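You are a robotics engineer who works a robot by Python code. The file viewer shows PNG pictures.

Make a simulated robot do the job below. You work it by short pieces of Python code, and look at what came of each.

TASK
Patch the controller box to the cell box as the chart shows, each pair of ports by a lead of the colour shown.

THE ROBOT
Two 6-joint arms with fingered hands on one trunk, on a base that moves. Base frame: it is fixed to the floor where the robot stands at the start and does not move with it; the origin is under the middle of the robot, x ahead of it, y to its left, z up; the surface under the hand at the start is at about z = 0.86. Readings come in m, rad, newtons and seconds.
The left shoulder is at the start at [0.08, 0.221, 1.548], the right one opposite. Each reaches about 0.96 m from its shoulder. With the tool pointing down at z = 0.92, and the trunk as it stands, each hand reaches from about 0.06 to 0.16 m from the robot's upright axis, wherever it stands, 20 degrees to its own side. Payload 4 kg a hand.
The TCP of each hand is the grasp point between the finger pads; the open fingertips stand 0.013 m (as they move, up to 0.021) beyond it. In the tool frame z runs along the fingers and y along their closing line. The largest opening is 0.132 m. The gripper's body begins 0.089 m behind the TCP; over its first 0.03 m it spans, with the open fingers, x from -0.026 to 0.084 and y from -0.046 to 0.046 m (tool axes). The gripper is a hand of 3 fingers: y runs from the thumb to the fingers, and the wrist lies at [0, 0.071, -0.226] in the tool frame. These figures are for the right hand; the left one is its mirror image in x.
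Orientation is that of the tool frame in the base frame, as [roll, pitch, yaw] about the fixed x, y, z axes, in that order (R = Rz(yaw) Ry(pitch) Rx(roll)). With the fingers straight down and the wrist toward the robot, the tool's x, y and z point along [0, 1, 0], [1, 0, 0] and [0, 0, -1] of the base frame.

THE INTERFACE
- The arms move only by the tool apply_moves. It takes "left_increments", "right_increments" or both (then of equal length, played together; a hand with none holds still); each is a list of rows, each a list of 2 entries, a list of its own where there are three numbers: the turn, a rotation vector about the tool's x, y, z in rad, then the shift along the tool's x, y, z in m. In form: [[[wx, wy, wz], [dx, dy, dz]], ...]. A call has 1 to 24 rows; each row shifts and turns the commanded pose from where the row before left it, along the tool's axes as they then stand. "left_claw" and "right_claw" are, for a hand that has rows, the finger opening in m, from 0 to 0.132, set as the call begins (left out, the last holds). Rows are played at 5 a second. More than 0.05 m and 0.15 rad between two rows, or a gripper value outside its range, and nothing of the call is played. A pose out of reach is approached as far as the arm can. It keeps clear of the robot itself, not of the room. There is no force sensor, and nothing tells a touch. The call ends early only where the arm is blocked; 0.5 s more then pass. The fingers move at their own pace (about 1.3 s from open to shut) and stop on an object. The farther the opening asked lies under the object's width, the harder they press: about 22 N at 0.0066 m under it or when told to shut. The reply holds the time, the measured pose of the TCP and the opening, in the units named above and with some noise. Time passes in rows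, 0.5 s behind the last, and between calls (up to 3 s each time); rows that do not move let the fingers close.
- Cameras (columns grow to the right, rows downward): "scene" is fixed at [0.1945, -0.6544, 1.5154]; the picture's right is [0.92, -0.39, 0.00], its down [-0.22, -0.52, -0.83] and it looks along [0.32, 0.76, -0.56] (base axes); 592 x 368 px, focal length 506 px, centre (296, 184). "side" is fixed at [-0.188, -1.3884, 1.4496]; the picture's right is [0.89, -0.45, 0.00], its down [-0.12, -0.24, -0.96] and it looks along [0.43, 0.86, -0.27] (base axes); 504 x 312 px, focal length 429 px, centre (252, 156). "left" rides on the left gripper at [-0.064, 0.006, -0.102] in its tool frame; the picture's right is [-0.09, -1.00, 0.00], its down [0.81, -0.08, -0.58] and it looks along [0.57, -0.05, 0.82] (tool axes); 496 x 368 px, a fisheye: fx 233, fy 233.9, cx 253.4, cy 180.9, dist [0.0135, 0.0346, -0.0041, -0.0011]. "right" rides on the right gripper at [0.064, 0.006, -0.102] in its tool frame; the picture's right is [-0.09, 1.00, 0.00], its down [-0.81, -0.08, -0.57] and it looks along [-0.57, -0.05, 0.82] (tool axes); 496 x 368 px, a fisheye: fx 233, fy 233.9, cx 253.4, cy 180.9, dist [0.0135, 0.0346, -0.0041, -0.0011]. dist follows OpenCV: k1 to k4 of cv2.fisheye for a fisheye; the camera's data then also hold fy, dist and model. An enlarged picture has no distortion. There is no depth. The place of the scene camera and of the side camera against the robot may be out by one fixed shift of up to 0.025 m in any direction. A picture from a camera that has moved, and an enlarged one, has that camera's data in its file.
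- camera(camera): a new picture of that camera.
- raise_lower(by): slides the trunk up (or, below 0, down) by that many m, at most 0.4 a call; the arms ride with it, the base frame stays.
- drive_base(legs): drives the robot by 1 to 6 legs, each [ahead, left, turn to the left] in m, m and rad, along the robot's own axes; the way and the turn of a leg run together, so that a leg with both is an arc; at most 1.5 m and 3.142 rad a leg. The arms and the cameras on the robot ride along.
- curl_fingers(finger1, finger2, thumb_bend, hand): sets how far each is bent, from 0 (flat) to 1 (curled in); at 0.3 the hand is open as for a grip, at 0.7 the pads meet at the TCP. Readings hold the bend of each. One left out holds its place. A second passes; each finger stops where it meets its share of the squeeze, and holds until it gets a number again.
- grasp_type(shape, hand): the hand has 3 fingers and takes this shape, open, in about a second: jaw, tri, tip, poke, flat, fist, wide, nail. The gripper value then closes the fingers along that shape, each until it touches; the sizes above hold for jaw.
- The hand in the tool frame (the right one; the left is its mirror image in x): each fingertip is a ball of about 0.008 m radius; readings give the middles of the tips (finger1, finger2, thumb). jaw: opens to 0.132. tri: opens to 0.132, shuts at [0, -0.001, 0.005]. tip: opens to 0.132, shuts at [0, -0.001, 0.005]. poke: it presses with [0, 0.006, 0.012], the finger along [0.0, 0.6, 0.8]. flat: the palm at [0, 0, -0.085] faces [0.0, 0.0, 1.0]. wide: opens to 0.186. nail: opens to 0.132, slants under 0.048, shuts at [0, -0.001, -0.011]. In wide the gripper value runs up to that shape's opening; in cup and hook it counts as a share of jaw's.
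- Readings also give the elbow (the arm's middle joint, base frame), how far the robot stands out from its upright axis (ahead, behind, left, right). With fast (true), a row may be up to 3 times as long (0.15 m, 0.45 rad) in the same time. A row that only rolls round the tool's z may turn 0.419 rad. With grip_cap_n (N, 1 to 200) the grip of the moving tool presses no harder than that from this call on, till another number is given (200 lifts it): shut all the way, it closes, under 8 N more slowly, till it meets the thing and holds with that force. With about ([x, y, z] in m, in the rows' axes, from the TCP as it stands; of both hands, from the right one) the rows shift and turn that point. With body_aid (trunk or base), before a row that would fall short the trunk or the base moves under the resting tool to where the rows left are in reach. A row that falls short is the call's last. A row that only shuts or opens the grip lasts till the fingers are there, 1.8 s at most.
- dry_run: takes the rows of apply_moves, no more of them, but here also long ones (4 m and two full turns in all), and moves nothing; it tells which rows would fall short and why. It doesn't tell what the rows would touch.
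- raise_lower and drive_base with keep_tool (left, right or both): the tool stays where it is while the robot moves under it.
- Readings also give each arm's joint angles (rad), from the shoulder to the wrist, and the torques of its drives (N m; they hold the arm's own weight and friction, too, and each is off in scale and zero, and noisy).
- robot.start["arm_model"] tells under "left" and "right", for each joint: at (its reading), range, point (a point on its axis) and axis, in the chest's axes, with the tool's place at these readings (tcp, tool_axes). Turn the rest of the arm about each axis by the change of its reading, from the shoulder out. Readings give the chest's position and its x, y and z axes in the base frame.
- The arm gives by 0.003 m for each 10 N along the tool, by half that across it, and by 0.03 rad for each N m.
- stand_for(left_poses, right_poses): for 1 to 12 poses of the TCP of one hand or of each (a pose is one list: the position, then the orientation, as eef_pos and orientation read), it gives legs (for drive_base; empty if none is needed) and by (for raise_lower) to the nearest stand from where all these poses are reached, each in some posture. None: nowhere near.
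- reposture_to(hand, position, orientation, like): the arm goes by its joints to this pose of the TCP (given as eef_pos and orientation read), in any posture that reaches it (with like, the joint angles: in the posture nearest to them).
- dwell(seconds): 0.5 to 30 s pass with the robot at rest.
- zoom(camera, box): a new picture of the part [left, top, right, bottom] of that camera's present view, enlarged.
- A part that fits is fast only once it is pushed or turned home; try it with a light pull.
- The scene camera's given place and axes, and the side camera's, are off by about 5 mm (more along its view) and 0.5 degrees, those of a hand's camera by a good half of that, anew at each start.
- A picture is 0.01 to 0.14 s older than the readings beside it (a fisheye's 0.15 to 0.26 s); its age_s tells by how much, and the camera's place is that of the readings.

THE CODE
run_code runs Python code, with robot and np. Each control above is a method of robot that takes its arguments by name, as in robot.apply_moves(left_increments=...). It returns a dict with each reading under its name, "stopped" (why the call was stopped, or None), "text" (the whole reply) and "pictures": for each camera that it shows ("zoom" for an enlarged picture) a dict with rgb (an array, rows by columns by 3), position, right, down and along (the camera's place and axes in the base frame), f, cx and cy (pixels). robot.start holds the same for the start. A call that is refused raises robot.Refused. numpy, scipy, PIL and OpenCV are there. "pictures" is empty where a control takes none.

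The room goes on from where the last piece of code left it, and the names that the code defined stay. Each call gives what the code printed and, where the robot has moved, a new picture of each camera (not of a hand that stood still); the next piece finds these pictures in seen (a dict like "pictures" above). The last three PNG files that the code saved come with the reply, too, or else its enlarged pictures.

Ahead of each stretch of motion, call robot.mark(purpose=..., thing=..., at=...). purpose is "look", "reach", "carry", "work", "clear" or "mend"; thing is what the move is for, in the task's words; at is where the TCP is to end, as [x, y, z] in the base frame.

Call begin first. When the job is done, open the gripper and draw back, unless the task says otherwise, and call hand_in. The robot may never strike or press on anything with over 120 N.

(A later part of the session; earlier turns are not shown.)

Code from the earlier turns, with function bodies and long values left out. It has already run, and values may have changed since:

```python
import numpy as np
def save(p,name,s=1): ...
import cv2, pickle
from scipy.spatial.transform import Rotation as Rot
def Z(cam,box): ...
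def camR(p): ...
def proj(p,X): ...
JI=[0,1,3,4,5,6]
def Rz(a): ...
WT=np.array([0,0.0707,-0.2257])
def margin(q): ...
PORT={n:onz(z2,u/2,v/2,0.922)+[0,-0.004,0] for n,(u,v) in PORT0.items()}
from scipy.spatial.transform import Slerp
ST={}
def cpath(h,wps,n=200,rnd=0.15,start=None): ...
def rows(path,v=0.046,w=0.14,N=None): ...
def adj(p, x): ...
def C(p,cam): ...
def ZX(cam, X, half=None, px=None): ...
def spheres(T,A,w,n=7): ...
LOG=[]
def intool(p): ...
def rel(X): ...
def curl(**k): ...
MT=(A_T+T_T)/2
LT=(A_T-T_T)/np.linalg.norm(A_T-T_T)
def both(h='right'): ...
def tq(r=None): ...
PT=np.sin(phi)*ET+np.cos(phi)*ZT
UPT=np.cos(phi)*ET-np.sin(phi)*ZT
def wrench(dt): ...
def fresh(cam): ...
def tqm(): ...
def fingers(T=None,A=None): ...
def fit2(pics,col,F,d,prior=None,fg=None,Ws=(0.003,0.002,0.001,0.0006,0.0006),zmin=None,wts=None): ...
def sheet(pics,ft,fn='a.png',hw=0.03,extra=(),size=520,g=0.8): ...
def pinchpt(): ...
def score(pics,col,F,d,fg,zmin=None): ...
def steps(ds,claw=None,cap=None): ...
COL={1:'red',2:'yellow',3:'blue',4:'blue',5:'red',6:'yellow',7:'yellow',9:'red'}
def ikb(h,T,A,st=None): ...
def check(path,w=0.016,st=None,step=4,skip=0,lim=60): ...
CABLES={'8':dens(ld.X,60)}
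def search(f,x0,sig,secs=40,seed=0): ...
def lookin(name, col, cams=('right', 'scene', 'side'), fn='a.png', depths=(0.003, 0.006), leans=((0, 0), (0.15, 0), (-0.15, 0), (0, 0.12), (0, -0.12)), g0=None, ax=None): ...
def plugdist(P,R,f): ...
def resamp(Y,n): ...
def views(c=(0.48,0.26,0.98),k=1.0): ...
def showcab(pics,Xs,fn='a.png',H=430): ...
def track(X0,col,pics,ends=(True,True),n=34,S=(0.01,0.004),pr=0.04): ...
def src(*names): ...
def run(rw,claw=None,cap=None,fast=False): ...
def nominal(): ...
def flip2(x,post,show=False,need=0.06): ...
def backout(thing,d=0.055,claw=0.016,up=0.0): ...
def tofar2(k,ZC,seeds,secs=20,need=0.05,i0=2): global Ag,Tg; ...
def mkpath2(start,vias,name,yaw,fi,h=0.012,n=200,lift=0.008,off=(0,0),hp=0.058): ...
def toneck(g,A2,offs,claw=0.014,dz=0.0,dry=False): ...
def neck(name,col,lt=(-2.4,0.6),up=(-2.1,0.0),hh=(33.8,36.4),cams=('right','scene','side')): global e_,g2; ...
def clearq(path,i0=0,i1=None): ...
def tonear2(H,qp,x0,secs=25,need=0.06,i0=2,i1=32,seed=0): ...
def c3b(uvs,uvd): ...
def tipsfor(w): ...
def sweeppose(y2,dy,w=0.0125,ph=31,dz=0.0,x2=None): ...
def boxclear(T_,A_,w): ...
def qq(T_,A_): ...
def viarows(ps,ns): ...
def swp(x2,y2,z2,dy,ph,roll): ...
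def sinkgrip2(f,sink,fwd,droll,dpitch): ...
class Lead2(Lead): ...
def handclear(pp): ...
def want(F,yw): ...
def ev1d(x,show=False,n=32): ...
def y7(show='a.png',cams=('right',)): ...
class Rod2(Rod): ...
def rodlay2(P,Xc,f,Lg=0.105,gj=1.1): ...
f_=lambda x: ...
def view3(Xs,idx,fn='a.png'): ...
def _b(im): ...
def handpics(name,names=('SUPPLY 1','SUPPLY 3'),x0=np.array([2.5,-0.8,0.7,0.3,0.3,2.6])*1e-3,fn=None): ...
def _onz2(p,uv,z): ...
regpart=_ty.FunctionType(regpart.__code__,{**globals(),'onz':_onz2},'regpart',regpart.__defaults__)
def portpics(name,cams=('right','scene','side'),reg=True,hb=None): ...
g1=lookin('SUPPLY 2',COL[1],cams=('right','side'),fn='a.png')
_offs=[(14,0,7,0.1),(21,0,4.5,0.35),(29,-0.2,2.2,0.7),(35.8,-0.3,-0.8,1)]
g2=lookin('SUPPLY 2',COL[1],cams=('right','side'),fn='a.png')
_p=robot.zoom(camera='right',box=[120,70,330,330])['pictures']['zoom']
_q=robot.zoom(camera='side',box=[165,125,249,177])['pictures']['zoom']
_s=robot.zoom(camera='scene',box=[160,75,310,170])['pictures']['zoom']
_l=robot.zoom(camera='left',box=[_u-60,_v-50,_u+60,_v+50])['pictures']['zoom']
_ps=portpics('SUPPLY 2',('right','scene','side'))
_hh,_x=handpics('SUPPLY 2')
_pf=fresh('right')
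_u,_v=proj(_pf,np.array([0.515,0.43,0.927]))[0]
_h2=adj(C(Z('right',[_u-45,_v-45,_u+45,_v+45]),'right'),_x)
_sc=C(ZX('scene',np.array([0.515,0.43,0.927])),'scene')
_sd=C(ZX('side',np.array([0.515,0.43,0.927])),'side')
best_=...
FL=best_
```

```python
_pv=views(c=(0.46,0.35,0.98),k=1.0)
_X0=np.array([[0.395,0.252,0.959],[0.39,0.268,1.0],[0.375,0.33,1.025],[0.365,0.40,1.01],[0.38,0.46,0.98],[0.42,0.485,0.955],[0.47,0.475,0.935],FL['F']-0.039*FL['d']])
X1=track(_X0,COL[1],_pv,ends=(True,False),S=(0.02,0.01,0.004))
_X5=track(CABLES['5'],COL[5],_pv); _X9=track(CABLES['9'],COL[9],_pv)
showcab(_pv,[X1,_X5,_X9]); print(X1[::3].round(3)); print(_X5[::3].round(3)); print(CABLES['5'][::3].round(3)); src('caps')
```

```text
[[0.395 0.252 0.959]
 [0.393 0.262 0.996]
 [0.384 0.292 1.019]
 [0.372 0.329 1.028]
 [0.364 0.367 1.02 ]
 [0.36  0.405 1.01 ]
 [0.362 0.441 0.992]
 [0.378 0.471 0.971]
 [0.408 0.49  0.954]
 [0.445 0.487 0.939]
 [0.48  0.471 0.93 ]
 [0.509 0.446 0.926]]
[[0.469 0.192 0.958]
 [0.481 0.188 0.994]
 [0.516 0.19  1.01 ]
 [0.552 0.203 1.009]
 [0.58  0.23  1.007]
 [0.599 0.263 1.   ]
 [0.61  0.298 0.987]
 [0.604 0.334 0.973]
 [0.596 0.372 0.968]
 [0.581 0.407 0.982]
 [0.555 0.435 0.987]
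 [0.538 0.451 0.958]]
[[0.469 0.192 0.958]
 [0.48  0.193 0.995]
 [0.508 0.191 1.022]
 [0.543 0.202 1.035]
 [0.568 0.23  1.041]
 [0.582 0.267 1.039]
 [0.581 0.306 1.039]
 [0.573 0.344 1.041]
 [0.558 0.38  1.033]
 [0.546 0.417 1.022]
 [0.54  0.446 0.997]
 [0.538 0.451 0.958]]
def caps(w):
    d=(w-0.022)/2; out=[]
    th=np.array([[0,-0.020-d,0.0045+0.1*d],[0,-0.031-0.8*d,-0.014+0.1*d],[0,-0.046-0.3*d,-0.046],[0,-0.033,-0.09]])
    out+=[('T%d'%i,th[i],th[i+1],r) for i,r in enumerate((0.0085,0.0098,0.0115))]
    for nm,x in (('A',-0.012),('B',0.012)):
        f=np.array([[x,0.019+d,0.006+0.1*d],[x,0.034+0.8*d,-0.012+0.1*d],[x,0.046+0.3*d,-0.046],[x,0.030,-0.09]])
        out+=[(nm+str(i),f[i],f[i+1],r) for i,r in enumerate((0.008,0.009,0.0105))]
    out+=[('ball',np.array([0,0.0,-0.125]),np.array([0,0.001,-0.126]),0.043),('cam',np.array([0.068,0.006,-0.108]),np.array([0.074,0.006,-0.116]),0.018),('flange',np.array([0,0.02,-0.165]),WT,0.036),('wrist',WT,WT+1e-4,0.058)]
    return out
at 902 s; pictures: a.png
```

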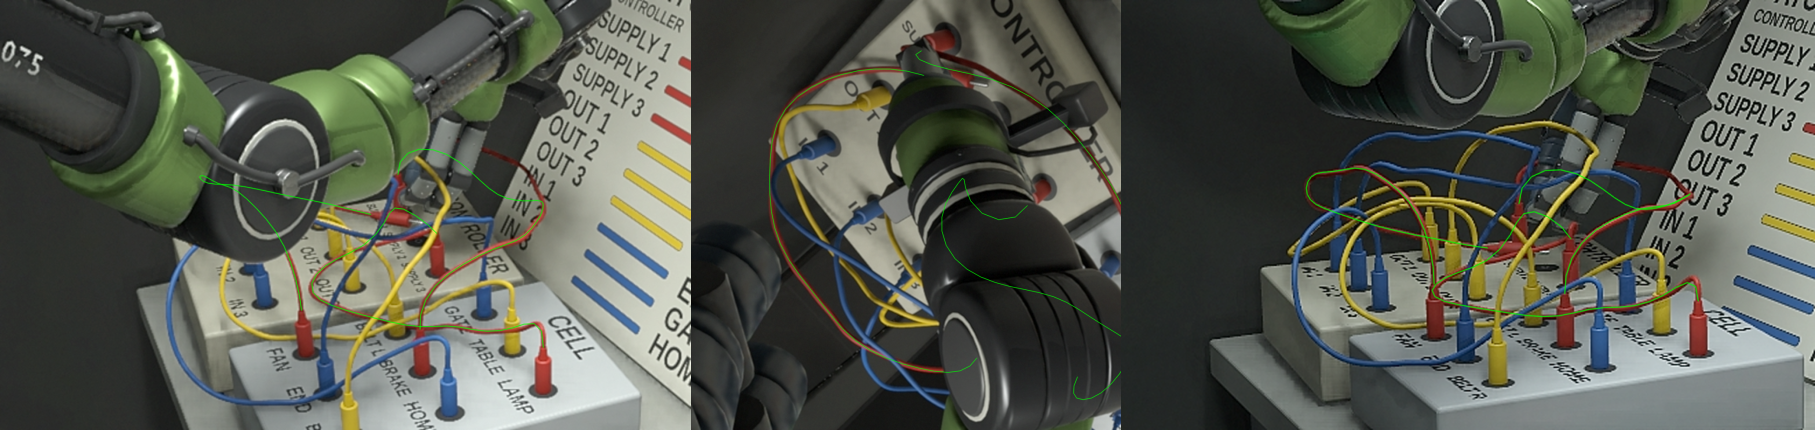

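```python
TIPT={'A':np.array([-0.012,0.0135,0.0055]),'B':np.array([0.012,0.0135,0.0055]),'T':np.array([0,-0.0145,0.0045])}
print(np.array(ST['right_fingertips']),MT,LT,PT,UPT)
def toppose(f,fg,s,th,dy,side=1,z=0.9288,lat=0.0):
    # th: angle of the fingers from the plug's direction (90 = straight down)
    Lt=TIPT[fg]-TIPT['T']; Lt/=np.linalg.norm(Lt); M=(TIPT[fg]+TIPT['T'])/2; zt=np.array([0,0,1.])-Lt*Lt[2]; zt/=np.linalg.norm(zt)
    yw=np.arctan2(f['d'][1],f['d'][0]); dh=np.array([np.cos(yw),np.sin(yw),0]); n=np.cross([0,0,1],dh)
    d2=Rz(np.radians(dy))@dh; Lw=-side*np.cross([0,0,1],d2); zw=np.cos(np.radians(th))*d2+np.sin(np.radians(th))*np.array([0,0,-1.])
    A=np.c_[Lw,zw,np.cross(Lw,zw)]@np.c_[Lt,zt,np.cross(Lt,zt)].T; m=f['F']-s*dh+lat*n; m[2]=z
    return m-A@M,A
_hs=np.linspace(0,0.055,20); _rs=np.where(_hs<0.029,0.0062,np.where(_hs<0.04,0.0033,0.002))
def seatedclear(T,A,w=0.0135,names=('SUPPLY 1','OUT 1','OUT 2','SUPPLY 3')):
    P,R,N=spheres(T,A,w,6); o={}
    for nm in names:
        rho=np.linalg.norm(P[:,:2]-PORT[nm][:2],axis=1); h=P[:,2]-PORT[nm][2]
        c=np.min([np.hypot(np.maximum(h-b,0),np.maximum(rho-r,0)) for b,r in((0.028,0.00615),(0.039,0.0033),(0.055,0.002))],axis=0)-R; o[nm]=(round(c.min()*1e3,1),str(N[c.argmin()]))
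    return o,P,R,N
_res=[]
for _fg in 'AB':
 for _side in (1,-1):
  for _s in (0.008,0.012,0.016,0.022):
   for _th in range(50,135,10):
    for _dy in (-15,0,15):
        _T,_A=toppose(FL,_fg,_s,_th,_dy,_side); _o,_P,_R,_N=seatedclear(_T,_A); _oth='B' if _fg=='A' else 'A'
        _pan=(_P[:,2]-_R)[np.char.startswith(_N,_oth)].min()-0.920
        if _pan<0.0: continue
        _res.append((min(v[0] for v in _o.values()),_fg,_side,_s,_th,_dy,round(_pan*1e3,1),_T,_A,_o))
_res.sort(key=lambda r:-r[0]); _n=0
for _r in _res:
    _q=ikb('right',_r[7],_r[8])
    if _r[0]<-3.5 or _n>30: break
    _n+=1; print(_r[:7],None if _q is None else (_q[JI].round(2),round(margin(_q),2)),'W',(_r[7]+_r[8]@WT).round(2),min(_r[9].items(),key=lambda kv:kv[1][0]))
```

```text
[[ 0.0115  0.0153  0.0047]
 [-0.0117  0.0152  0.0049]
 [ 0.0003 -0.0158  0.0033]] [-0.006  -0.0005  0.0046] [-0.4187  0.9072  0.0419] [0.3996 0.1426 0.9055] [ 0.8155  0.3959 -0.4222]
(np.float64(5.1), 'B', -1, 0.008, 80, -15, np.float64(4.4)) None W [0.57 0.46 1.16] ('SUPPLY 1', (np.float64(5.1), 'B0'))
(np.float64(5.1), 'B', -1, 0.008, 90, -15, np.float64(0.5)) None W [0.6  0.43 1.16] ('SUPPLY 1', (np.float64(5.1), 'B0'))
(np.float64(4.7), 'B', 1, 0.008, 110, -15, np.float64(8.2)) (array([-0.76,  0.62,  1.14, -0.1 , -1.16, -2.41]), np.float64(0.59)) W [0.51 0.35 1.16] ('SUPPLY 1', (np.float64(4.7), 'T0'))
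(np.float64(4.7), 'B', 1, 0.008, 120, -15, np.float64(11.8)) (array([-0.69,  0.6 ,  1.15,  0.1 , -1.12, -2.44]), np.float64(0.56)) W [0.53 0.32 1.15] ('SUPPLY 1', (np.float64(4.7), 'T0'))
(np.float64(4.7), 'B', 1, 0.008, 130, -15, np.float64(15.0)) (array([-0.63,  0.58,  1.12,  0.3 , -1.06, -2.5 ]), np.float64(0.51)) W [0.55 0.29 1.13] ('SUPPLY 1', (np.float64(4.7), 'T0'))
(np.float64(4.7), 'B', -1, 0.008, 70, -15, np.float64(8.2)) None W [0.55 0.49 1.16] ('SUPPLY 1', (np.float64(4.7), 'B0'))
(np.float64(4.6), 'B', 1, 0.008, 90, -15, np.float64(0.5)) (array([-0.89,  0.7 ,  1.01, -0.47, -1.23, -2.35]), np.float64(0.65)) W [0.47 0.42 1.16] ('SUPPLY 1', (np.float64(4.6), 'T0'))
(np.float64(4.6), 'B', 1, 0.008, 100, -15, np.float64(4.4)) (array([-0.83,  0.66,  1.09, -0.29, -1.2 , -2.38]), np.float64(0.62)) W [0.49 0.39 1.16] ('SUPPLY 1', (np.float64(4.6), 'T0'))
(np.float64(3.2), 'B', -1, 0.008, 60, -15, np.float64(11.8)) None W [0.53 0.53 1.15] ('SUPPLY 1', (np.float64(3.2), 'B0'))
(np.float64(1.5), 'B', -1, 0.012, 80, -15, np.float64(4.4)) None W [0.57 0.46 1.16] ('SUPPLY 1', (np.float64(1.5), 'B0'))
(np.float64(1.5), 'B', -1, 0.012, 90, -15, np.float64(0.5)) None W [0.59 0.43 1.16] ('SUPPLY 1', (np.float64(1.5), 'B0'))
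(np.float64(1.2), 'B', 1, 0.012, 120, -15, np.float64(11.8)) (array([-0.7 ,  0.6 ,  1.15,  0.09, -1.12, -2.44]), np.float64(0.57)) W [0.53 0.32 1.15] ('SUPPLY 1', (np.float64(1.2), 'T0'))
(np.float64(1.2), 'B', 1, 0.012, 130, -15, np.float64(15.0)) (array([-0.64,  0.58,  1.13,  0.3 , -1.06, -2.49]), np.float64(0.51)) W [0.55 0.29 1.13] ('SUPPLY 1', (np.float64(1.2), 'T0'))
(np.float64(1.1), 'B', 1, 0.012, 100, -15, np.float64(4.4)) (array([-0.83,  0.66,  1.09, -0.29, -1.2 , -2.37]), np.float64(0.63)) W [0.48 0.39 1.16] ('SUPPLY 1', (np.float64(1.1), 'T0'))
(np.float64(1.1), 'B', 1, 0.012, 110, -15, np.float64(8.2)) (array([-0.77,  0.62,  1.14, -0.1 , -1.17, -2.4 ]), np.float64(0.6)) W [0.51 0.36 1.16] ('SUPPLY 1', (np.float64(1.1), 'T0'))
(np.float64(1.0), 'B', 1, 0.012, 90, -15, np.float64(0.5)) (array([-0.9 ,  0.7 ,  1.  , -0.48, -1.23, -2.34]), np.float64(0.65)) W [0.46 0.43 1.16] ('SUPPLY 1', (np.float64(1.0), 'T0'))
(np.float64(1.0), 'B', -1, 0.008, 90, 0, np.float64(0.5)) None W [0.59 0.44 1.16] ('SUPPLY 1', (np.float64(1.0), 'B0'))
(np.float64(0.8), 'B', -1, 0.012, 70, -15, np.float64(8.2)) None W [0.55 0.5  1.16] ('SUPPLY 1', (np.float64(0.8), 'B0'))
(np.float64(0.6), 'B', 1, 0.008, 110, 0, np.float64(8.2)) (array([-0.73,  0.66,  1.07,  0.08, -1.13, -2.72]), np.float64(0.28)) W [0.53 0.35 1.16] ('SUPPLY 1', (np.float64(0.6), 'T0'))
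(np.float64(0.6), 'B', 1, 0.008, 120, 0, np.float64(11.8)) (array([-0.67,  0.68,  1.01,  0.28, -1.11, -2.77]), np.float64(0.24)) W [0.56 0.32 1.15] ('SUPPLY 1', (np.float64(0.6), 'T0'))
(np.float64(0.6), 'B', 1, 0.008, 130, 0, np.float64(15.0)) (array([-0.61,  0.7 ,  0.91,  0.49, -1.09, -2.83]), np.float64(0.17)) W [0.58 0.3  1.13] ('SUPPLY 1', (np.float64(0.6), 'T0'))
(np.float64(0.5), 'B', 1, 0.008, 100, 0, np.float64(4.4)) (array([-0.8 ,  0.66,  1.09, -0.12, -1.14, -2.68]), np.float64(0.32)) W [0.5  0.38 1.16] ('SUPPLY 1', (np.float64(0.5), 'T0'))
(np.float64(0.4), 'B', 1, 0.008, 90, 0, np.float64(0.5)) (array([-0.87,  0.66,  1.08, -0.32, -1.15, -2.64]), np.float64(0.36)) W [0.47 0.41 1.16] ('SUPPLY 1', (np.float64(0.4), 'T0'))
(np.float64(0.4), 'B', -1, 0.008, 80, 0, np.float64(4.4)) None W [0.56 0.47 1.16] ('SUPPLY 1', (np.float64(0.4), 'B0'))
(np.float64(-0.3), 'A', 1, 0.008, 90, -15, np.float64(0.5)) (array([-0.78,  0.64,  1.12,  0.13, -1.1 ,  2.96]), np.float64(0.04)) W [0.5  0.37 1.16] ('SUPPLY 1', (np.float64(-0.3), 'T1'))
(np.float64(-0.8), 'B', -1, 0.012, 60, -15, np.float64(11.8)) None W [0.53 0.53 1.15] ('SUPPLY 1', (np.float64(-0.8), 'B0'))
(np.float64(-1.2), 'B', -1, 0.008, 70, 0, np.float64(8.2)) None W [0.53 0.5  1.16] ('SUPPLY 1', (np.float64(-1.2), 'B0'))
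(np.float64(-1.7), 'B', -1, 0.016, 90, -15, np.float64(0.5)) None W [0.59 0.43 1.16] ('SUPPLY 1', (np.float64(-1.7), 'B0'))
(np.float64(-2.1), 'B', 1, 0.016, 110, -15, np.float64(8.2)) (array([-0.77,  0.62,  1.14, -0.11, -1.17, -2.39]), np.float64(0.61)) W [0.5  0.36 1.16] ('SUPPLY 1', (np.float64(-2.1), 'T0'))
(np.float64(-2.1), 'B', 1, 0.016, 120, -15, np.float64(11.8)) (array([-0.71,  0.6 ,  1.15,  0.09, -1.12, -2.43]), np.float64(0.57)) W [0.52 0.33 1.15] ('SUPPLY 1', (np.float64(-2.1), 'T0'))
(np.float64(-2.1), 'B', 1, 0.016, 130, -15, np.float64(15.0)) (array([-0.65,  0.58,  1.13,  0.29, -1.06, -2.48]), np.float64(0.52)) W [0.54 0.3  1.13] ('SUPPLY 1', (np.float64(-2.1), 'T0'))
at 902 s; pictures: none, as the robot has not moved
```

```python
def spheres3(T,A,wT,wA,wB,n=6):
    P=[];R=[];N=[]
    for w,keys in ((wT,('T','b','c','f','w')),(wA,('A',)),(wB,('B',))):
        p_,r_,n_=spheres(T,A,w,n); m=np.array([x[0] in keys for x in n_]); P.append(p_[m]); R.append(r_[m]); N.append(n_[m])
    return np.concatenate(P),np.concatenate(R),np.concatenate(N)
def allclear(T,A,ws=(0.0125,0.0125,0.03),names=('SUPPLY 1','OUT 1','OUT 2','SUPPLY 3'),f=None,lim=20):
    P,R,N=spheres3(T,A,*ws); o={}
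    for nm in names:
        rho=np.linalg.norm(P[:,:2]-PORT[nm][:2],axis=1); h=P[:,2]-PORT[nm][2]
        c=np.min([np.hypot(np.maximum(h-b,0),np.maximum(rho-r,0)) for b,r in((0.028,0.00615),(0.039,0.0033),(0.05,0.002))],axis=0)-R; o[nm]=(round(float(c.min())*1e3),str(N[c.argmin()]))
    for k,X in CABLES.items():
        c=np.linalg.norm(P[:,None]-resamp(X,100)[None],axis=2).min(1)-R-0.00175; o['c'+k]=(round(float(c.min())*1e3),str(N[c.argmin()]))
    if f is not None:
        c=plugdist(P,R,f)
        for k in ('A0','B0','T0'): o[k]=(round(float(c[N==k].min())*1e3,1),'')
    c=0.555-P[:,1]-R; o['wall']=(round(float(c.min())*1e3),str(N[c.argmin()]))
    return {k:v for k,v in o.items() if v[0]<lim}
for _th in (60,70,80,87):
  for _dy in (-8,0,8):
    _T,_A=toppose(FL,'A',0.0365,_th,_dy); _q=ikb('right',_T,_A)
    print(_th,_dy,None if _q is None else _q[JI].round(2),allclear(_T,_A,f=FL,ws=(0.0125,0.0125,0.0125 if _th<65 else 0.036)))
print(ST['right_joint angles'])
_bs=sorted({(round(r['right_bend'][0],2),round(r['right_fingertips'][0][1],4),round(r['right_fingertips'][0][2],4)) for r in LOG if 'right_bend' in r}); print(_bs[::max(1,len(_bs)//25)])
```

```text
60 -8 [-1.01  0.76  0.87 -0.4  -1.12  3.  ] {'SUPPLY 1': (1, 'T0'), 'OUT 1': (13, 'A2'), 'c6': (16, 'A2'), 'c5': (19, 'T1'), 'A0': (4.7, ''), 'B0': (2.0, ''), 'T0': (3.5, ''), 'wall': (17, 'ball')}
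60 0 [-1.    0.7   0.97 -0.31 -1.11  2.83] {'SUPPLY 1': (3, 'T0'), 'OUT 1': (18, 'A2'), 'c2': (16, 'A2'), 'A0': (4.8, ''), 'B0': (0.6, ''), 'T0': (4.4, '')}
60 8 [-0.99  0.65  1.06 -0.22 -1.11  2.66] {'SUPPLY 1': (5, 'T0'), 'OUT 2': (16, 'A2'), 'c2': (13, 'A2'), 'A0': (3.5, ''), 'B0': (-0.4, ''), 'T0': (4.1, '')}
70 -8 [-0.95  0.71  0.99 -0.21 -1.13  2.95] {'SUPPLY 1': (1, 'T0'), 'c5': (15, 'T1'), 'c2': (16, 'A2'), 'A0': (4.7, ''), 'B0': (9.1, ''), 'T0': (3.5, '')}
70 0 [-0.94  0.68  1.05 -0.11 -1.13  2.78] {'SUPPLY 1': (3, 'T0'), 'OUT 2': (18, 'A2'), 'c5': (19, 'T1'), 'c2': (14, 'A2'), 'A0': (4.8, ''), 'B0': (6.1, ''), 'T0': (4.4, '')}
70 8 [-0.93  0.65  1.09 -0.02 -1.14  2.61] {'SUPPLY 1': (5, 'T0'), 'OUT 2': (17, 'A2'), 'c2': (13, 'A2'), 'A0': (3.5, ''), 'B0': (3.0, ''), 'T0': (4.2, '')}
80 -8 [-0.89  0.67  1.07 -0.01 -1.12  2.9 ] {'SUPPLY 1': (1, 'T0'), 'OUT 2': (18, 'A2'), 'c5': (12, 'T1'), 'c2': (14, 'A2'), 'A0': (4.7, ''), 'B0': (7.5, ''), 'T0': (3.5, '')}
80 0 [-0.87  0.66  1.08  0.09 -1.13  2.74] {'SUPPLY 1': (3, 'T0'), 'OUT 2': (18, 'A2'), 'c5': (15, 'T1'), 'c2': (14, 'A2'), 'A0': (4.8, ''), 'B0': (4.2, ''), 'T0': (4.4, '')}
80 8 [-0.86  0.66  1.09  0.18 -1.16  2.58] {'SUPPLY 1': (5, 'T0'), 'c5': (19, 'T1'), 'c2': (17, 'A2'), 'A0': (3.5, ''), 'B0': (0.5, ''), 'T0': (4.2, '')}
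87 -8 [-0.84  0.65  1.1   0.13 -1.11  2.88] {'SUPPLY 1': (1, 'T0'), 'OUT 2': (17, 'A2'), 'c5': (8, 'cam'), 'c2': (13, 'A2'), 'A0': (4.7, ''), 'B0': (6.9, ''), 'T0': (3.4, '')}
87 0 [-0.83  0.66  1.09  0.23 -1.13  2.71] {'SUPPLY 1': (3, 'T0'), 'c5': (12, 'ball'), 'c2': (16, 'A2'), 'A0': (4.8, ''), 'B0': (3.4, ''), 'T0': (4.4, '')}
87 8 [-0.81  0.67  1.07  0.32 -1.17  2.55] {'SUPPLY 1': (5, 'T0'), 'c5': (13, 'ball'), 'A0': (3.5, ''), 'B0': (-0.5, ''), 'T0': (4.2, '')}
[-0.571, 0.745, 0.0, 0.949, 0.867, -1.36, 2.416]
[(0.31, 0.0724, 0.0058), (0.61, 0.0232, 0.005), (0.63, 0.0201, 0.0047), (0.64, 0.0178, 0.0052), (0.64, 0.019, 0.0048), (0.65, 0.0156, 0.0061), (0.65, 0.0161, 0.0047), (0.65, 0.0165, 0.0049), (0.65, 0.0176, 0.0055), (0.66, 0.0135, 0.0046), (0.66, 0.0138, 0.0043), (0.66, 0.0142, 0.0044), (0.66, 0.0143, 0.0048), (0.66, 0.0146, 0.006), (0.66, 0.0148, 0.0047), (0.66, 0.0149, 0.0055), (0.66, 0.0151, 0.0065), (0.66, 0.0152, 0.0057), (0.66, 0.0155, 0.0058), (0.67, 0.013, 0.0051), (0.67, 0.0137, 0.0052), (0.68, 0.0118, 0.0046), (0.71, 0.0153, -0.0119), (0.72, 0.0055, 0.0023), (0.73, 0.0013, 0.0018), (0.74, -0.0001, 0.0019)]
at 902 s; pictures: none, as the robot has not moved
```

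```python
TH_=68
_Tg,_Ag=toppose(FL,'A',0.0365,TH_,0); _T0,_A0=both(); _sl=Slerp([0,1],Rot.from_matrix([_A0,_Ag]))
_hr=g2['hand'][0]-_T0; print('hand-read',_hr*1e3)
def _mk(x): return cpath('right',[(x[:3],_sl(np.clip(x[3],0,1)).as_matrix()),(_Tg-_hr+[0,0,0.03]+np.r_[x[4:6],0],_sl(0.95).as_matrix()),(_Tg-_hr+[0,0,0.014],_Ag)],start=(_T0,_A0),n=24)
def _cl(p,show=False):
    c=0
    for i,(t,a) in enumerate(p):
        o=allclear(t+_hr,a,ws=(0.0125,0.0125,0.0125),lim=12)
        if show: print(i,t.round(3),o)
        for k,v in o.items(): c+=(max(0,6-v[0])*1.0 if k[0]!='c' else max(0,8-v[0])*0.15)
    return c+np.linalg.norm(np.diff([t for t,_ in p],axis=0),axis=1).sum()*100
_x=search(lambda x:_cl(_mk(x)),np.array([0.518,0.41,0.985,0.4,0,0]),np.array([0.005,0.005,0.005,0.08,0.002,0.002]),secs=25); print(_x.round(3)); p=_mk(_x); _cl(p,True); print(check(p,w=0.0125,step=1,lim=30))
```

```text
hand-read [-1.0242 -2.9966 -1.5985]
evals 501 cost 18.9
[ 0.505  0.426  0.978 -0.32  -0.007 -0.013]
0 [0.54  0.398 0.97 ] {'c9': (2, 'A1'), 'c5': (-7, 'B2')}
1 [0.529 0.407 0.972] {'c9': (5, 'A1'), 'c5': (-7, 'B2')}
2 [0.518 0.416 0.975] {'c9': (11, 'A1'), 'c5': (-4, 'T1')}
3 [0.509 0.423 0.977] {'c5': (6, 'T1')}
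4 [0.506 0.427 0.977] {'c5': (10, 'T1')}
5 [0.506 0.427 0.977] {'c5': (11, 'T1')}
6 [0.506 0.428 0.976] {'c5': (11, 'T1')}
7 [0.506 0.428 0.975] {}
8 [0.506 0.428 0.975] {}
9 [0.506 0.429 0.974] {}
10 [0.507 0.429 0.974] {}
11 [0.507 0.429 0.973] {}
12 [0.507 0.43  0.973] {}
13 [0.507 0.43  0.972] {}
14 [0.507 0.431 0.971] {'c2': (11, 'A2')}
15 [0.508 0.431 0.971] {'c2': (11, 'A2')}
16 [0.508 0.431 0.97 ] {'c2': (10, 'A2')}
17 [0.508 0.432 0.97 ] {'c2': (10, 'A2')}
18 [0.508 0.432 0.969] {'c2': (9, 'A2')}
19 [0.508 0.432 0.969] {'c2': (9, 'A2')}
20 [0.509 0.433 0.968] {'c2': (9, 'A2')}
21 [0.509 0.434 0.966] {'c2': (10, 'A2')}
22 [0.512 0.439 0.961] {'SUPPLY 1': (7, 'T0'), 'c5': (11, 'T0')}
23 [0.515 0.447 0.951] {'SUPPLY 1': (3, 'T0')}
margin (0.22, 23, 6) body 0.25 dq 0.08 rows 9 qend [-0.95  0.69  1.06 -0.15 -1.16  2.78] {'ctrl': (15, 'T0', 23), 'left': (-10, 'ball', 23), 'leftarm': (29, 'fore', 15), 'cab9': (7, 'A1', 0), 'cab5': (-4, 'B2', 1), 'cab2': (14, 'A2', 18)}
at 902 s; pictures: none, as the robot has not moved
```

```python
p=_mk(np.array([0.514,0.416,0.982,0.33,-0.008,-0.014])); _cl(p[::2]+[p[-1]],True)
p=cpath('right',[(np.array([0.514,0.416,0.982]),_sl(0.33).as_matrix()),(_Tg-_hr+[-0.008,-0.014,0.03],_sl(0.92).as_matrix()),(_Tg-_hr+[-0.001,-0.001,0.014],_Ag)],start=(_T0,_A0),n=100)
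_rw=rows(p,v=0.015,w=0.11); print(len(_rw),robot.dry_run(right_increments=_rw)['text'][:100])
```

```text
0 [0.54  0.398 0.97 ] {'c9': (2, 'A1'), 'c5': (-7, 'B2')}
1 [0.533 0.403 0.973] {'c9': (4, 'A1'), 'c5': (-5, 'B2')}
2 [0.526 0.408 0.976] {'c9': (8, 'A1'), 'c5': (-9, 'T1')}
3 [0.519 0.413 0.98 ] {'c5': (-1, 'T1')}
4 [0.514 0.417 0.981] {'c5': (6, 'T1')}
5 [0.513 0.419 0.979] {'c5': (7, 'T1')}
6 [0.512 0.422 0.977] {'c5': (9, 'T1')}
7 [0.511 0.424 0.975] {'c5': (10, 'T1'), 'c2': (11, 'A2')}
8 [0.51  0.426 0.973] {'c5': (11, 'T1'), 'c2': (9, 'A2')}
9 [0.509 0.429 0.971] {'c2': (8, 'A2')}
10 [0.508 0.431 0.968] {'c2': (8, 'A2')}
11 [0.511 0.439 0.96 ] {'SUPPLY 1': (7, 'T0')}
12 [0.515 0.447 0.951] {'SUPPLY 1': (3, 'T0')}
10 every row is in reach
right fingertips at the last pose, as now bent (base frame): [[0.52, 0.426, 0.
at 902 s; pictures: scene, side
```

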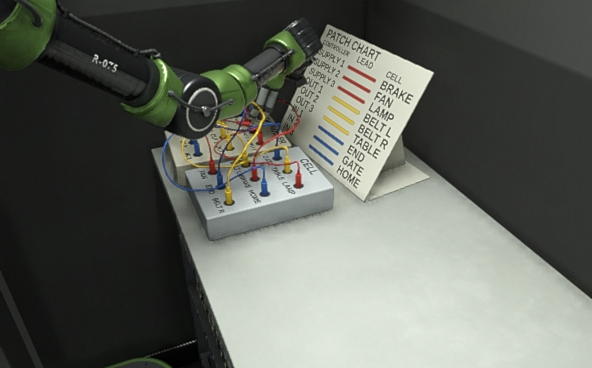

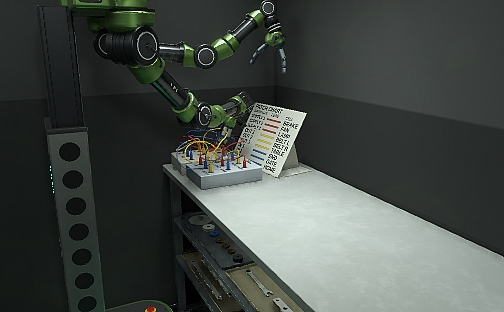

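```python
robot.mark(purpose='mend',thing='red plug that fell out of SUPPLY 2',at=(_Tg-_hr).tolist())
t0=tq(); run(_rw,claw=0.011,cap=10); curl(finger1=0.60)
def regnow(names=('SUPPLY 1','SUPPLY 2','SUPPLY 3'),x0=np.array([2.5,0.,0.7,3,0.3,1.])*1e-3,fn=None):
    p=fresh('right'); zs=[]
    for n in names:
        u,v=proj(p,PORT[n])[0]
        if 15<u<480 and 15<v<353: zs.append(C(Z('right',[u-40,v-40,u+40,v+40]),'right'))
    return regpart(zs,x0,names,fn=fn),p
def lying(f0,fn='a.png',fr=None,cams=('scene','side'),names=('SUPPLY 1','SUPPLY 2','SUPPLY 3'),zs=0.003):
    x,p=regnow(names,fn=fr); c=f0['F']-0.018*f0['d']; u,v=proj(p,c)[0]; h=adj(C(Z('right',[u-55,v-55,u+55,v+55]),'right'),x)
    tc=intool(h); R=camR(h).T@camR(tc); Th=np.array(h['position'])-R@tc['position']; Ah=Rot.from_matrix(R).as_matrix()
    pics=[h]+[C(ZX(k,c),k) for k in cams]
    ft=fit2(pics,COL[1],f0['F'],f0['d'],lambda F,d:[(F[2]-0.9265)/zs,d[2]/(30*zs)],fingers(Th,Ah),(0.003,0.002,0.001,0.0006,0.0006)); ft['hand']=(Th,Ah)
    m,L=pinchpt(); e=Th+Ah@m-ft['F']; n=np.cross([0,0,1],ft['d'])
    print('plug',ft['F'].round(4),'yaw %.1f dz %.3f'%(np.degrees(np.arctan2(ft['d'][1],ft['d'][0])),ft['d'][2]),ft['inl'],'pinch s %.1f lat %.1f up %.1f'%(-e@ft['d']*1e3,e@n*1e3,e@np.cross(ft['d'],n)*1e3),'tips z',(Th+np.array(ST['right_fingertips'])@Ah.T)[:,2].round(4),'hand-read',((Th-both()[0])*1e3).round(1))
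    if fn: sheet(pics,ft,fn,hw=0.04,size=600)
    return ft
FL2=lying(FL,fr='b.png')
```

```text
bend [0.61, 0.67, 0.67] tips rel [[11.44, 13.51, 23.28], [0.13, 14.84, 0.81], [-0.3, -15.15, 0.46]] w 0.0242
pts {'SUPPLY 1': 40, 'SUPPLY 2': 60, 'SUPPLY 3': 39} x [ 3.9 -0.9  0.9  3.1  3.1  3.7] inl 134 139
plug [0.5369 0.4194 0.9264] yaw -43.2 dz -0.001 [(50, 57), (27, 45), (27, 48)] pinch s 35.9 lat -0.9 up 17.7 tips z [0.9528 0.9439 0.9444] hand-read [-0.8 -4.3 -1.1]
at 905 s; pictures: scene, right, side, b.png, a.png
```

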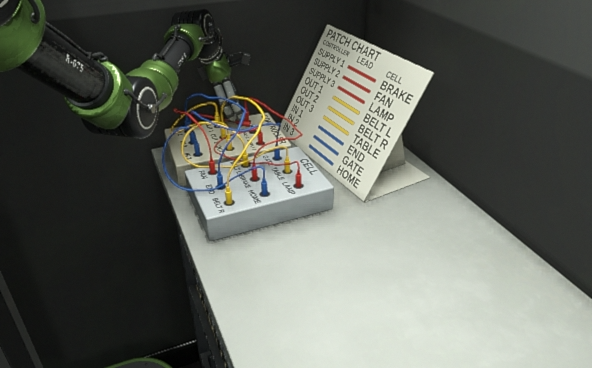

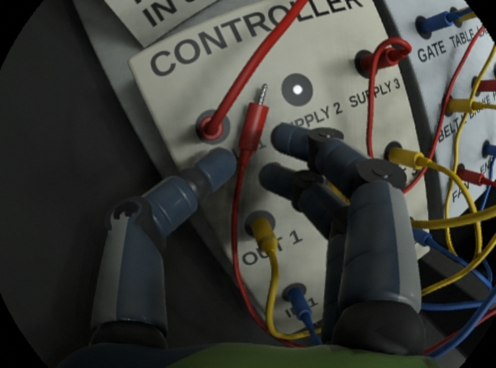

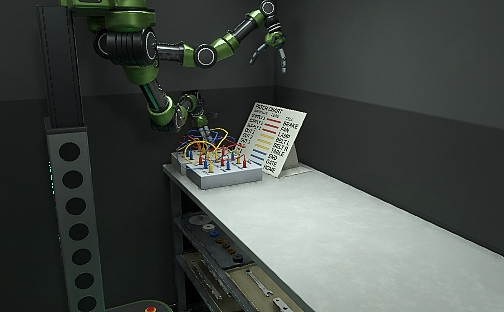

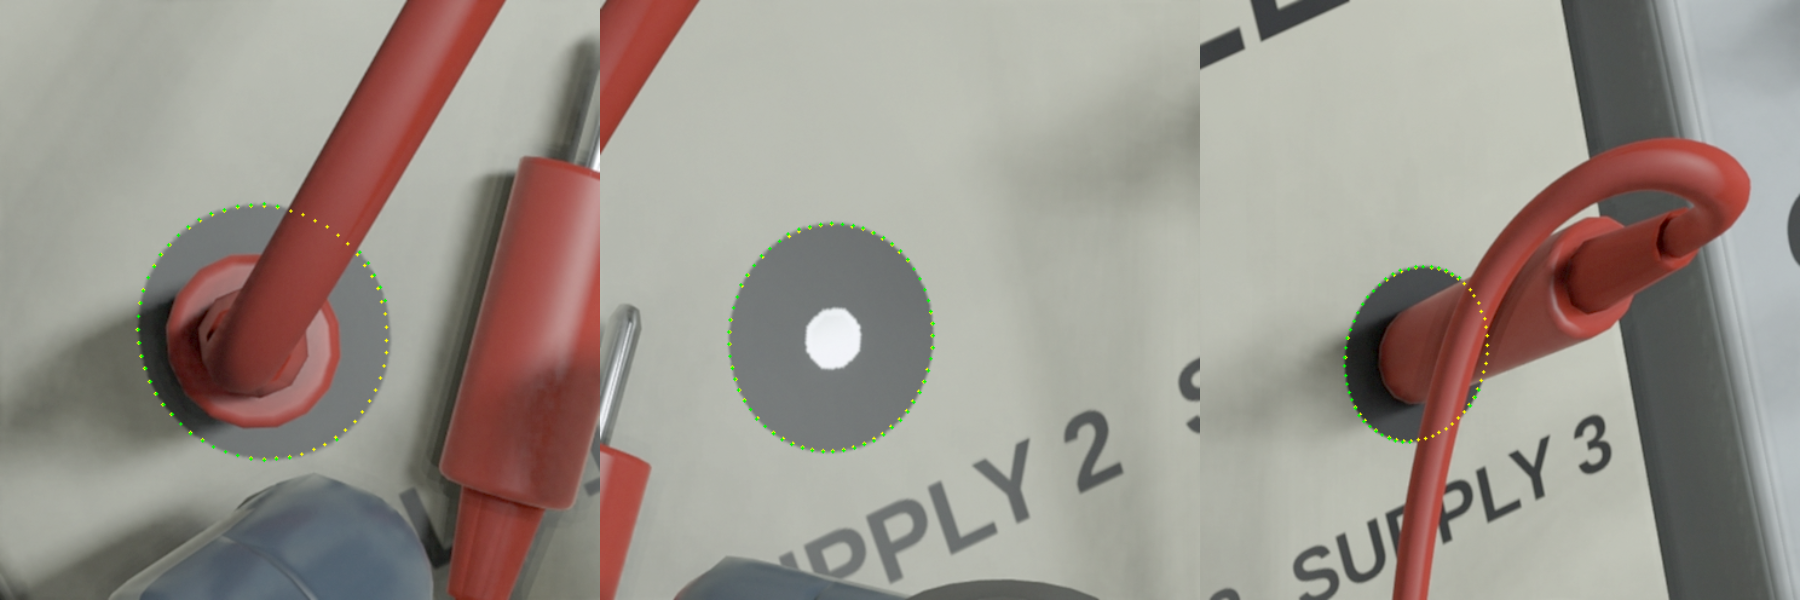

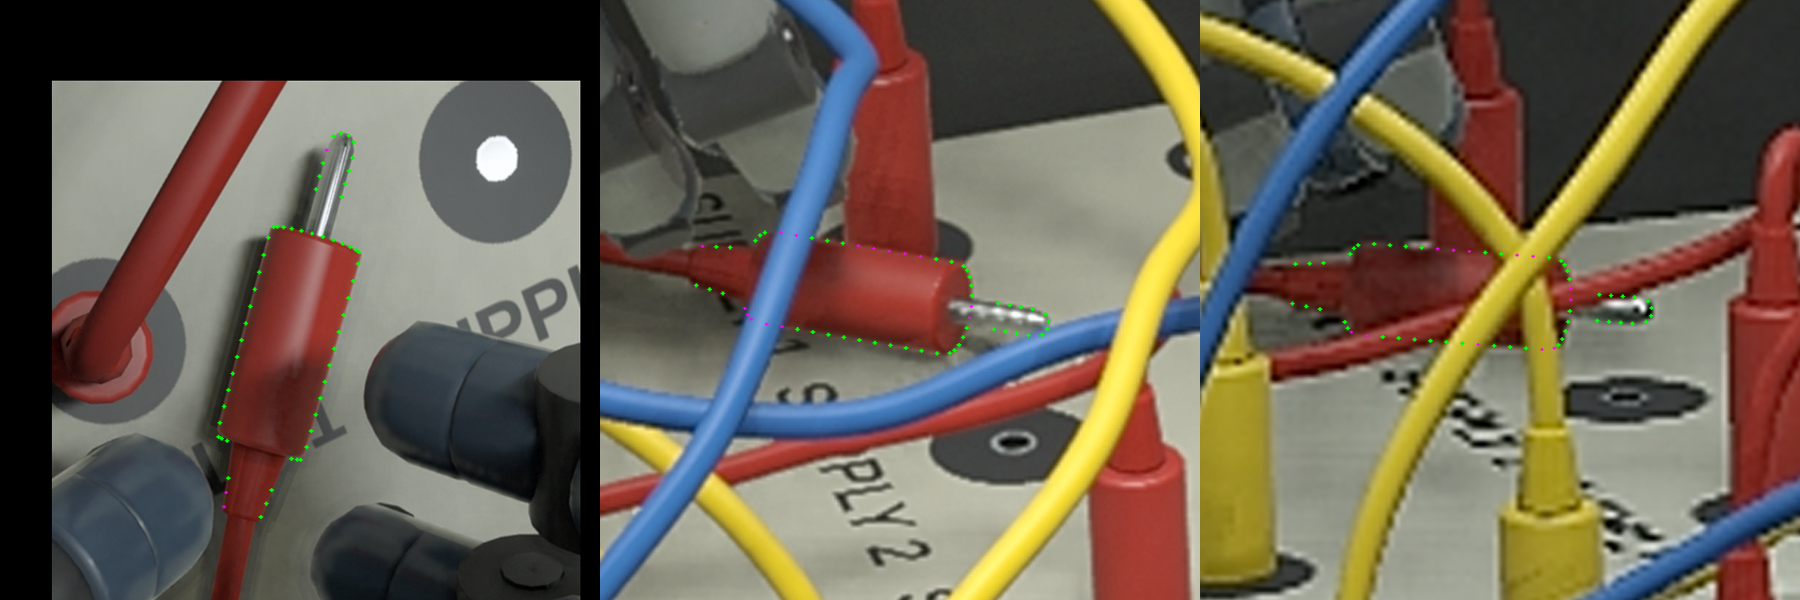

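```python
_n=np.cross([0,0,1],FL2['d'])*0.7
t0=tq(); steps([(_n[0],_n[1],-5.5),(0,0,-5),(0,0,-3),(0,0,-1.7)]); print('force',wrench(tq()-t0).round(1))
FL3=lying(FL2)
```

```text
force [ 0.8 -0.2  1.3]
pts {'SUPPLY 1': 32, 'SUPPLY 2': 60, 'SUPPLY 3': 38} x [ 2.9 -1.7  1.3  2.7  3.4  3.4] inl 121 130
plug [0.5369 0.4195 0.9263] yaw -43.3 dz -0.005 [(48, 59), (21, 34), (19, 36)] pinch s 35.5 lat -0.9 up 4.5 tips z [0.9403 0.9307 0.9312] hand-read [ 0.6 -3.6 -1.5]
at 907 s; pictures: scene, right, side, a.png
```

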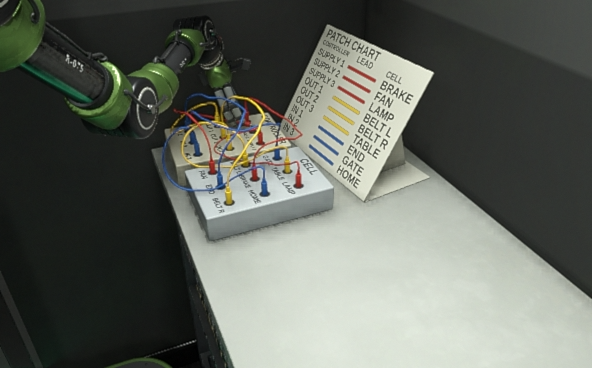

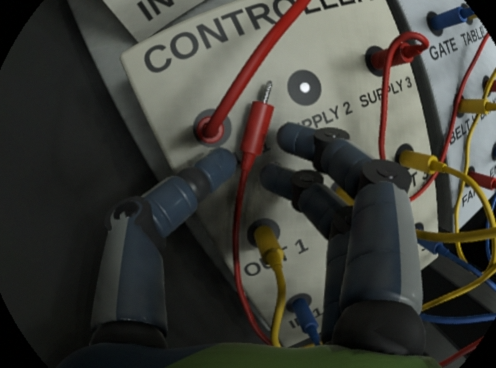

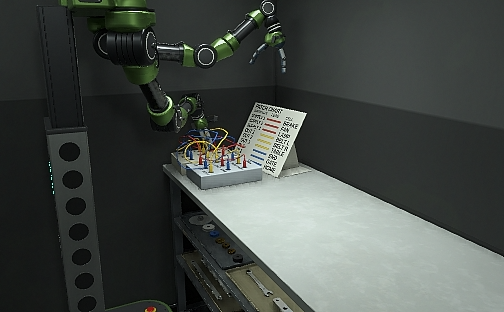

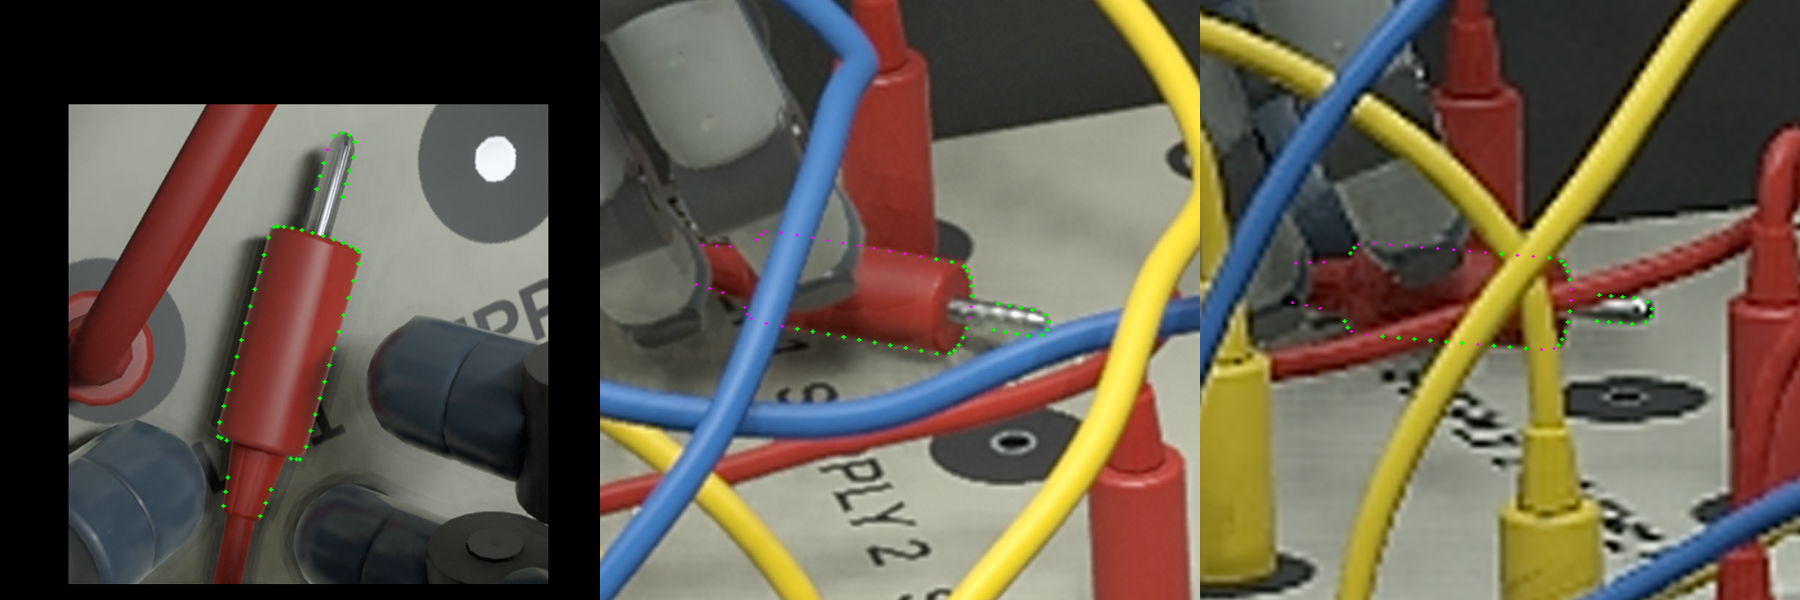

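```python
print([r['right_eef_pos'] for r in LOG[-3:]])
t0=tq(); steps([(0.3,0.4,-1.1),(0,0,-1.0)]); print('force',wrench(tq()-t0).round(1),ST['right_eef_pos'],rel(ST['right_fingertips'])[1:].round(1).tolist())
FL3=lying(FL3)
```

```text
[[0.5145, 0.4467, 0.9519], [0.5142, 0.4469, 0.9516], [0.5128, 0.4457, 0.9387]]
force [-1.   0.1  3.2] [0.5136, 0.4476, 0.9369] [[0.1, 14.8, 0.8], [-0.8, -14.3, 1.0]]
pts {'SUPPLY 1': 32, 'SUPPLY 2': 60, 'SUPPLY 3': 39} x [ 4.  -3.   0.6  2.5  5.4  2.3] inl 128 131
plug [0.5369 0.4195 0.9263] yaw -43.3 dz -0.006 [(48, 59), (21, 34), (19, 35)] pinch s 35.9 lat -0.3 up 3.9 tips z [0.9394 0.9298 0.931 ] hand-read [ 0.7 -5.  -0.9]
at 907 s; pictures: scene, side, a.png
```

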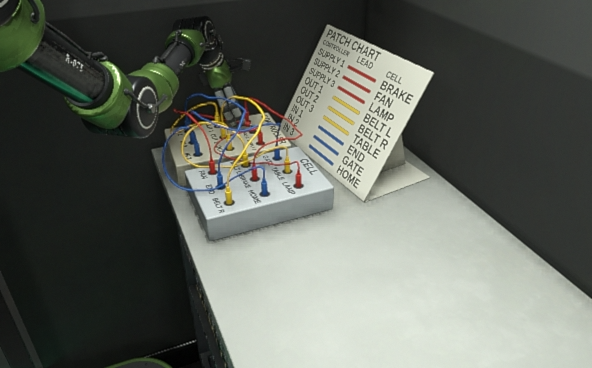

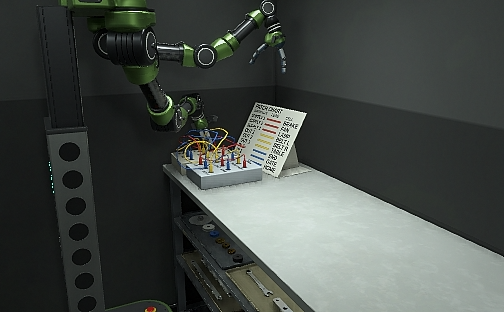

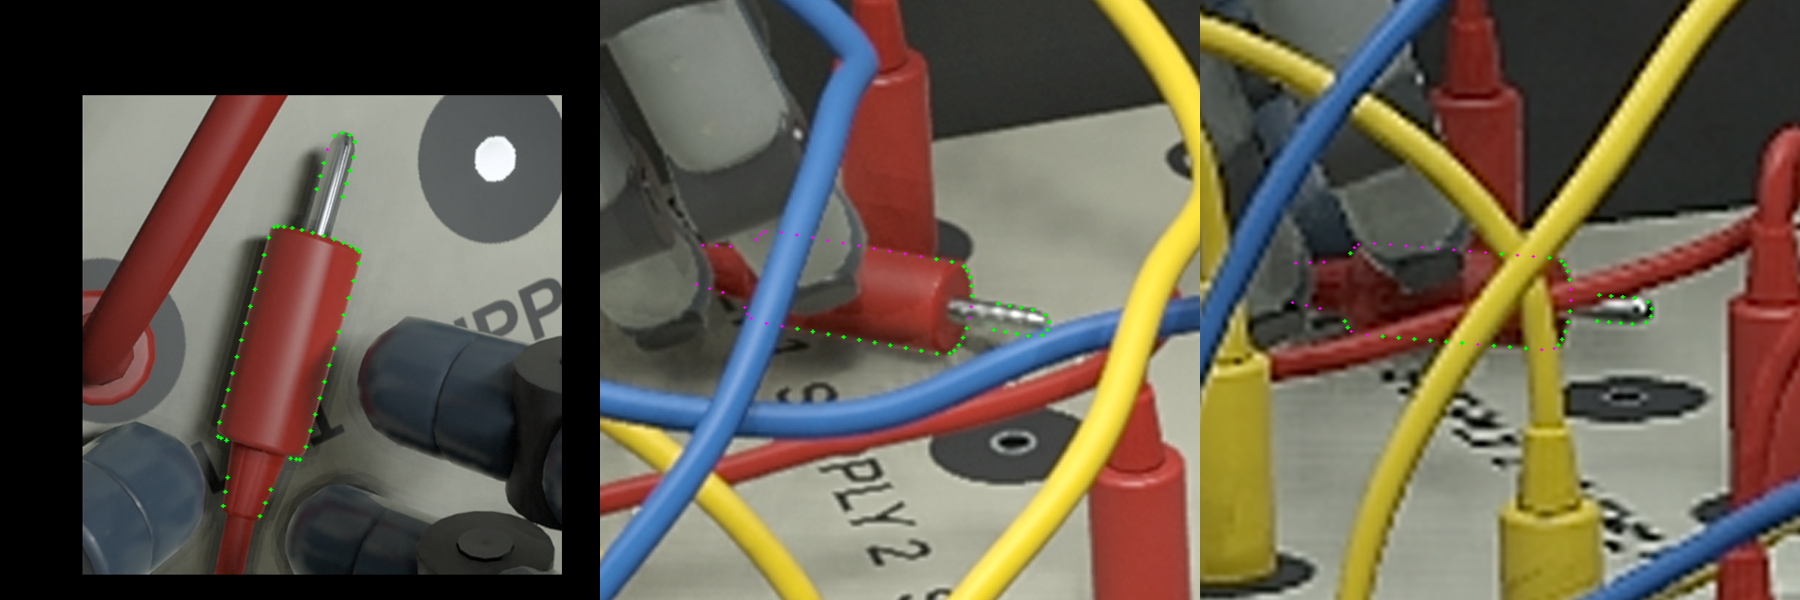

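```python
_d=FL3['d'].copy(); _d[2]=0; _n=np.cross([0,0,1],_d)
for _b_,_l_ in ((20,0),(22,4),(18,6),(16,9),(14,12),(10,15),(5,20),(0,24)):
    _f=dict(F=FL3['F']-_b_*1e-3*_d-_l_*1e-3*_n,d=_d)
    _T,_A=toppose(_f,'A',0.015,TH_,0,z=0.931); _T2,_A2=toppose(_f,'A',0.036,TH_,0,z=0.932)
    print((_b_,_l_),'barrel',allclear(_T,_A,ws=(0.0135,0.0135,0.034),lim=12),'| neck',allclear(_T2,_A2,ws=(0.0135,0.0135,0.034),lim=12))
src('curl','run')
```

```text
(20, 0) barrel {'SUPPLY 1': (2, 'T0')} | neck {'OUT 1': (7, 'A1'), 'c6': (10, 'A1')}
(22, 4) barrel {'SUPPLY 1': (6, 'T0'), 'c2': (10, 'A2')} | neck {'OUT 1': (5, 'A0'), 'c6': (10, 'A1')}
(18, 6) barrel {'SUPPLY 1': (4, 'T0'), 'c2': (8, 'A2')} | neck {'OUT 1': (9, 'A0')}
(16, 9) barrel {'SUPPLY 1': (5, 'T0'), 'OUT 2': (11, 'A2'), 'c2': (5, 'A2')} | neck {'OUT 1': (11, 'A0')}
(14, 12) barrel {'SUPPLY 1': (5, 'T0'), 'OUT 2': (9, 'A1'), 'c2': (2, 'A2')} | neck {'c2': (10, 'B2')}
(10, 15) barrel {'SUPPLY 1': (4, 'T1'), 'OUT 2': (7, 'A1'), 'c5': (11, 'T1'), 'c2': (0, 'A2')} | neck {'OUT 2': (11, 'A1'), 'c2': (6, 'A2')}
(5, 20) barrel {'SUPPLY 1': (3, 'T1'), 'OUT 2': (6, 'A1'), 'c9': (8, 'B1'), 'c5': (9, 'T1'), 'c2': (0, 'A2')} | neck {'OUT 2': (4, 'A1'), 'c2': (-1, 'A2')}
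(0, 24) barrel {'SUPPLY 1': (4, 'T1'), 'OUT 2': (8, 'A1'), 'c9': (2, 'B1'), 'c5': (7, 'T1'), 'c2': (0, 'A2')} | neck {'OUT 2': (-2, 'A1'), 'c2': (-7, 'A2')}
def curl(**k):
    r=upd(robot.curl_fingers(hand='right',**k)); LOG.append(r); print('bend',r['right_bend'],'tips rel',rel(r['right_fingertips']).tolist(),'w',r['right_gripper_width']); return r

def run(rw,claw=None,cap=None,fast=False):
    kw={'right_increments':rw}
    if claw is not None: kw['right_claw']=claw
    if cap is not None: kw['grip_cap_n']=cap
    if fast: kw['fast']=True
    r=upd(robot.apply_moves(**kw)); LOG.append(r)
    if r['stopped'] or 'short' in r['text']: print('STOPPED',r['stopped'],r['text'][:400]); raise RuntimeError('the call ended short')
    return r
at 907 s; pictures: none, as the robot has not moved
```

```python
curl(finger2=0.72,thumb_bend=0.72)
print('force',wrench(tq()-t0).round(1))
FL4=lying(FL3)
```

```text
bend [0.6, 0.72, 0.7] tips rel [[10.91, 14.74, 23.68], [-2.48, 6.56, -3.02], [1.04, -9.42, 2.01]] w 0.019
force [-0.4  2.3  2.1]
pts {'SUPPLY 1': 32, 'SUPPLY 2': 60, 'SUPPLY 3': 39} x [ 2.1 -2.6  1.2  2.9  2.5  2.1] inl 125 131
plug [0.5321 0.4167 0.9284] yaw -55.7 dz 0.060 [(39, 46), (25, 36), (21, 34)] pinch s 36.9 lat -0.1 up 3.2 tips z [0.939  0.9285 0.9301] hand-read [ 1.  -3.6 -1.5]
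at 909 s; pictures: scene, right, side, a.png
```

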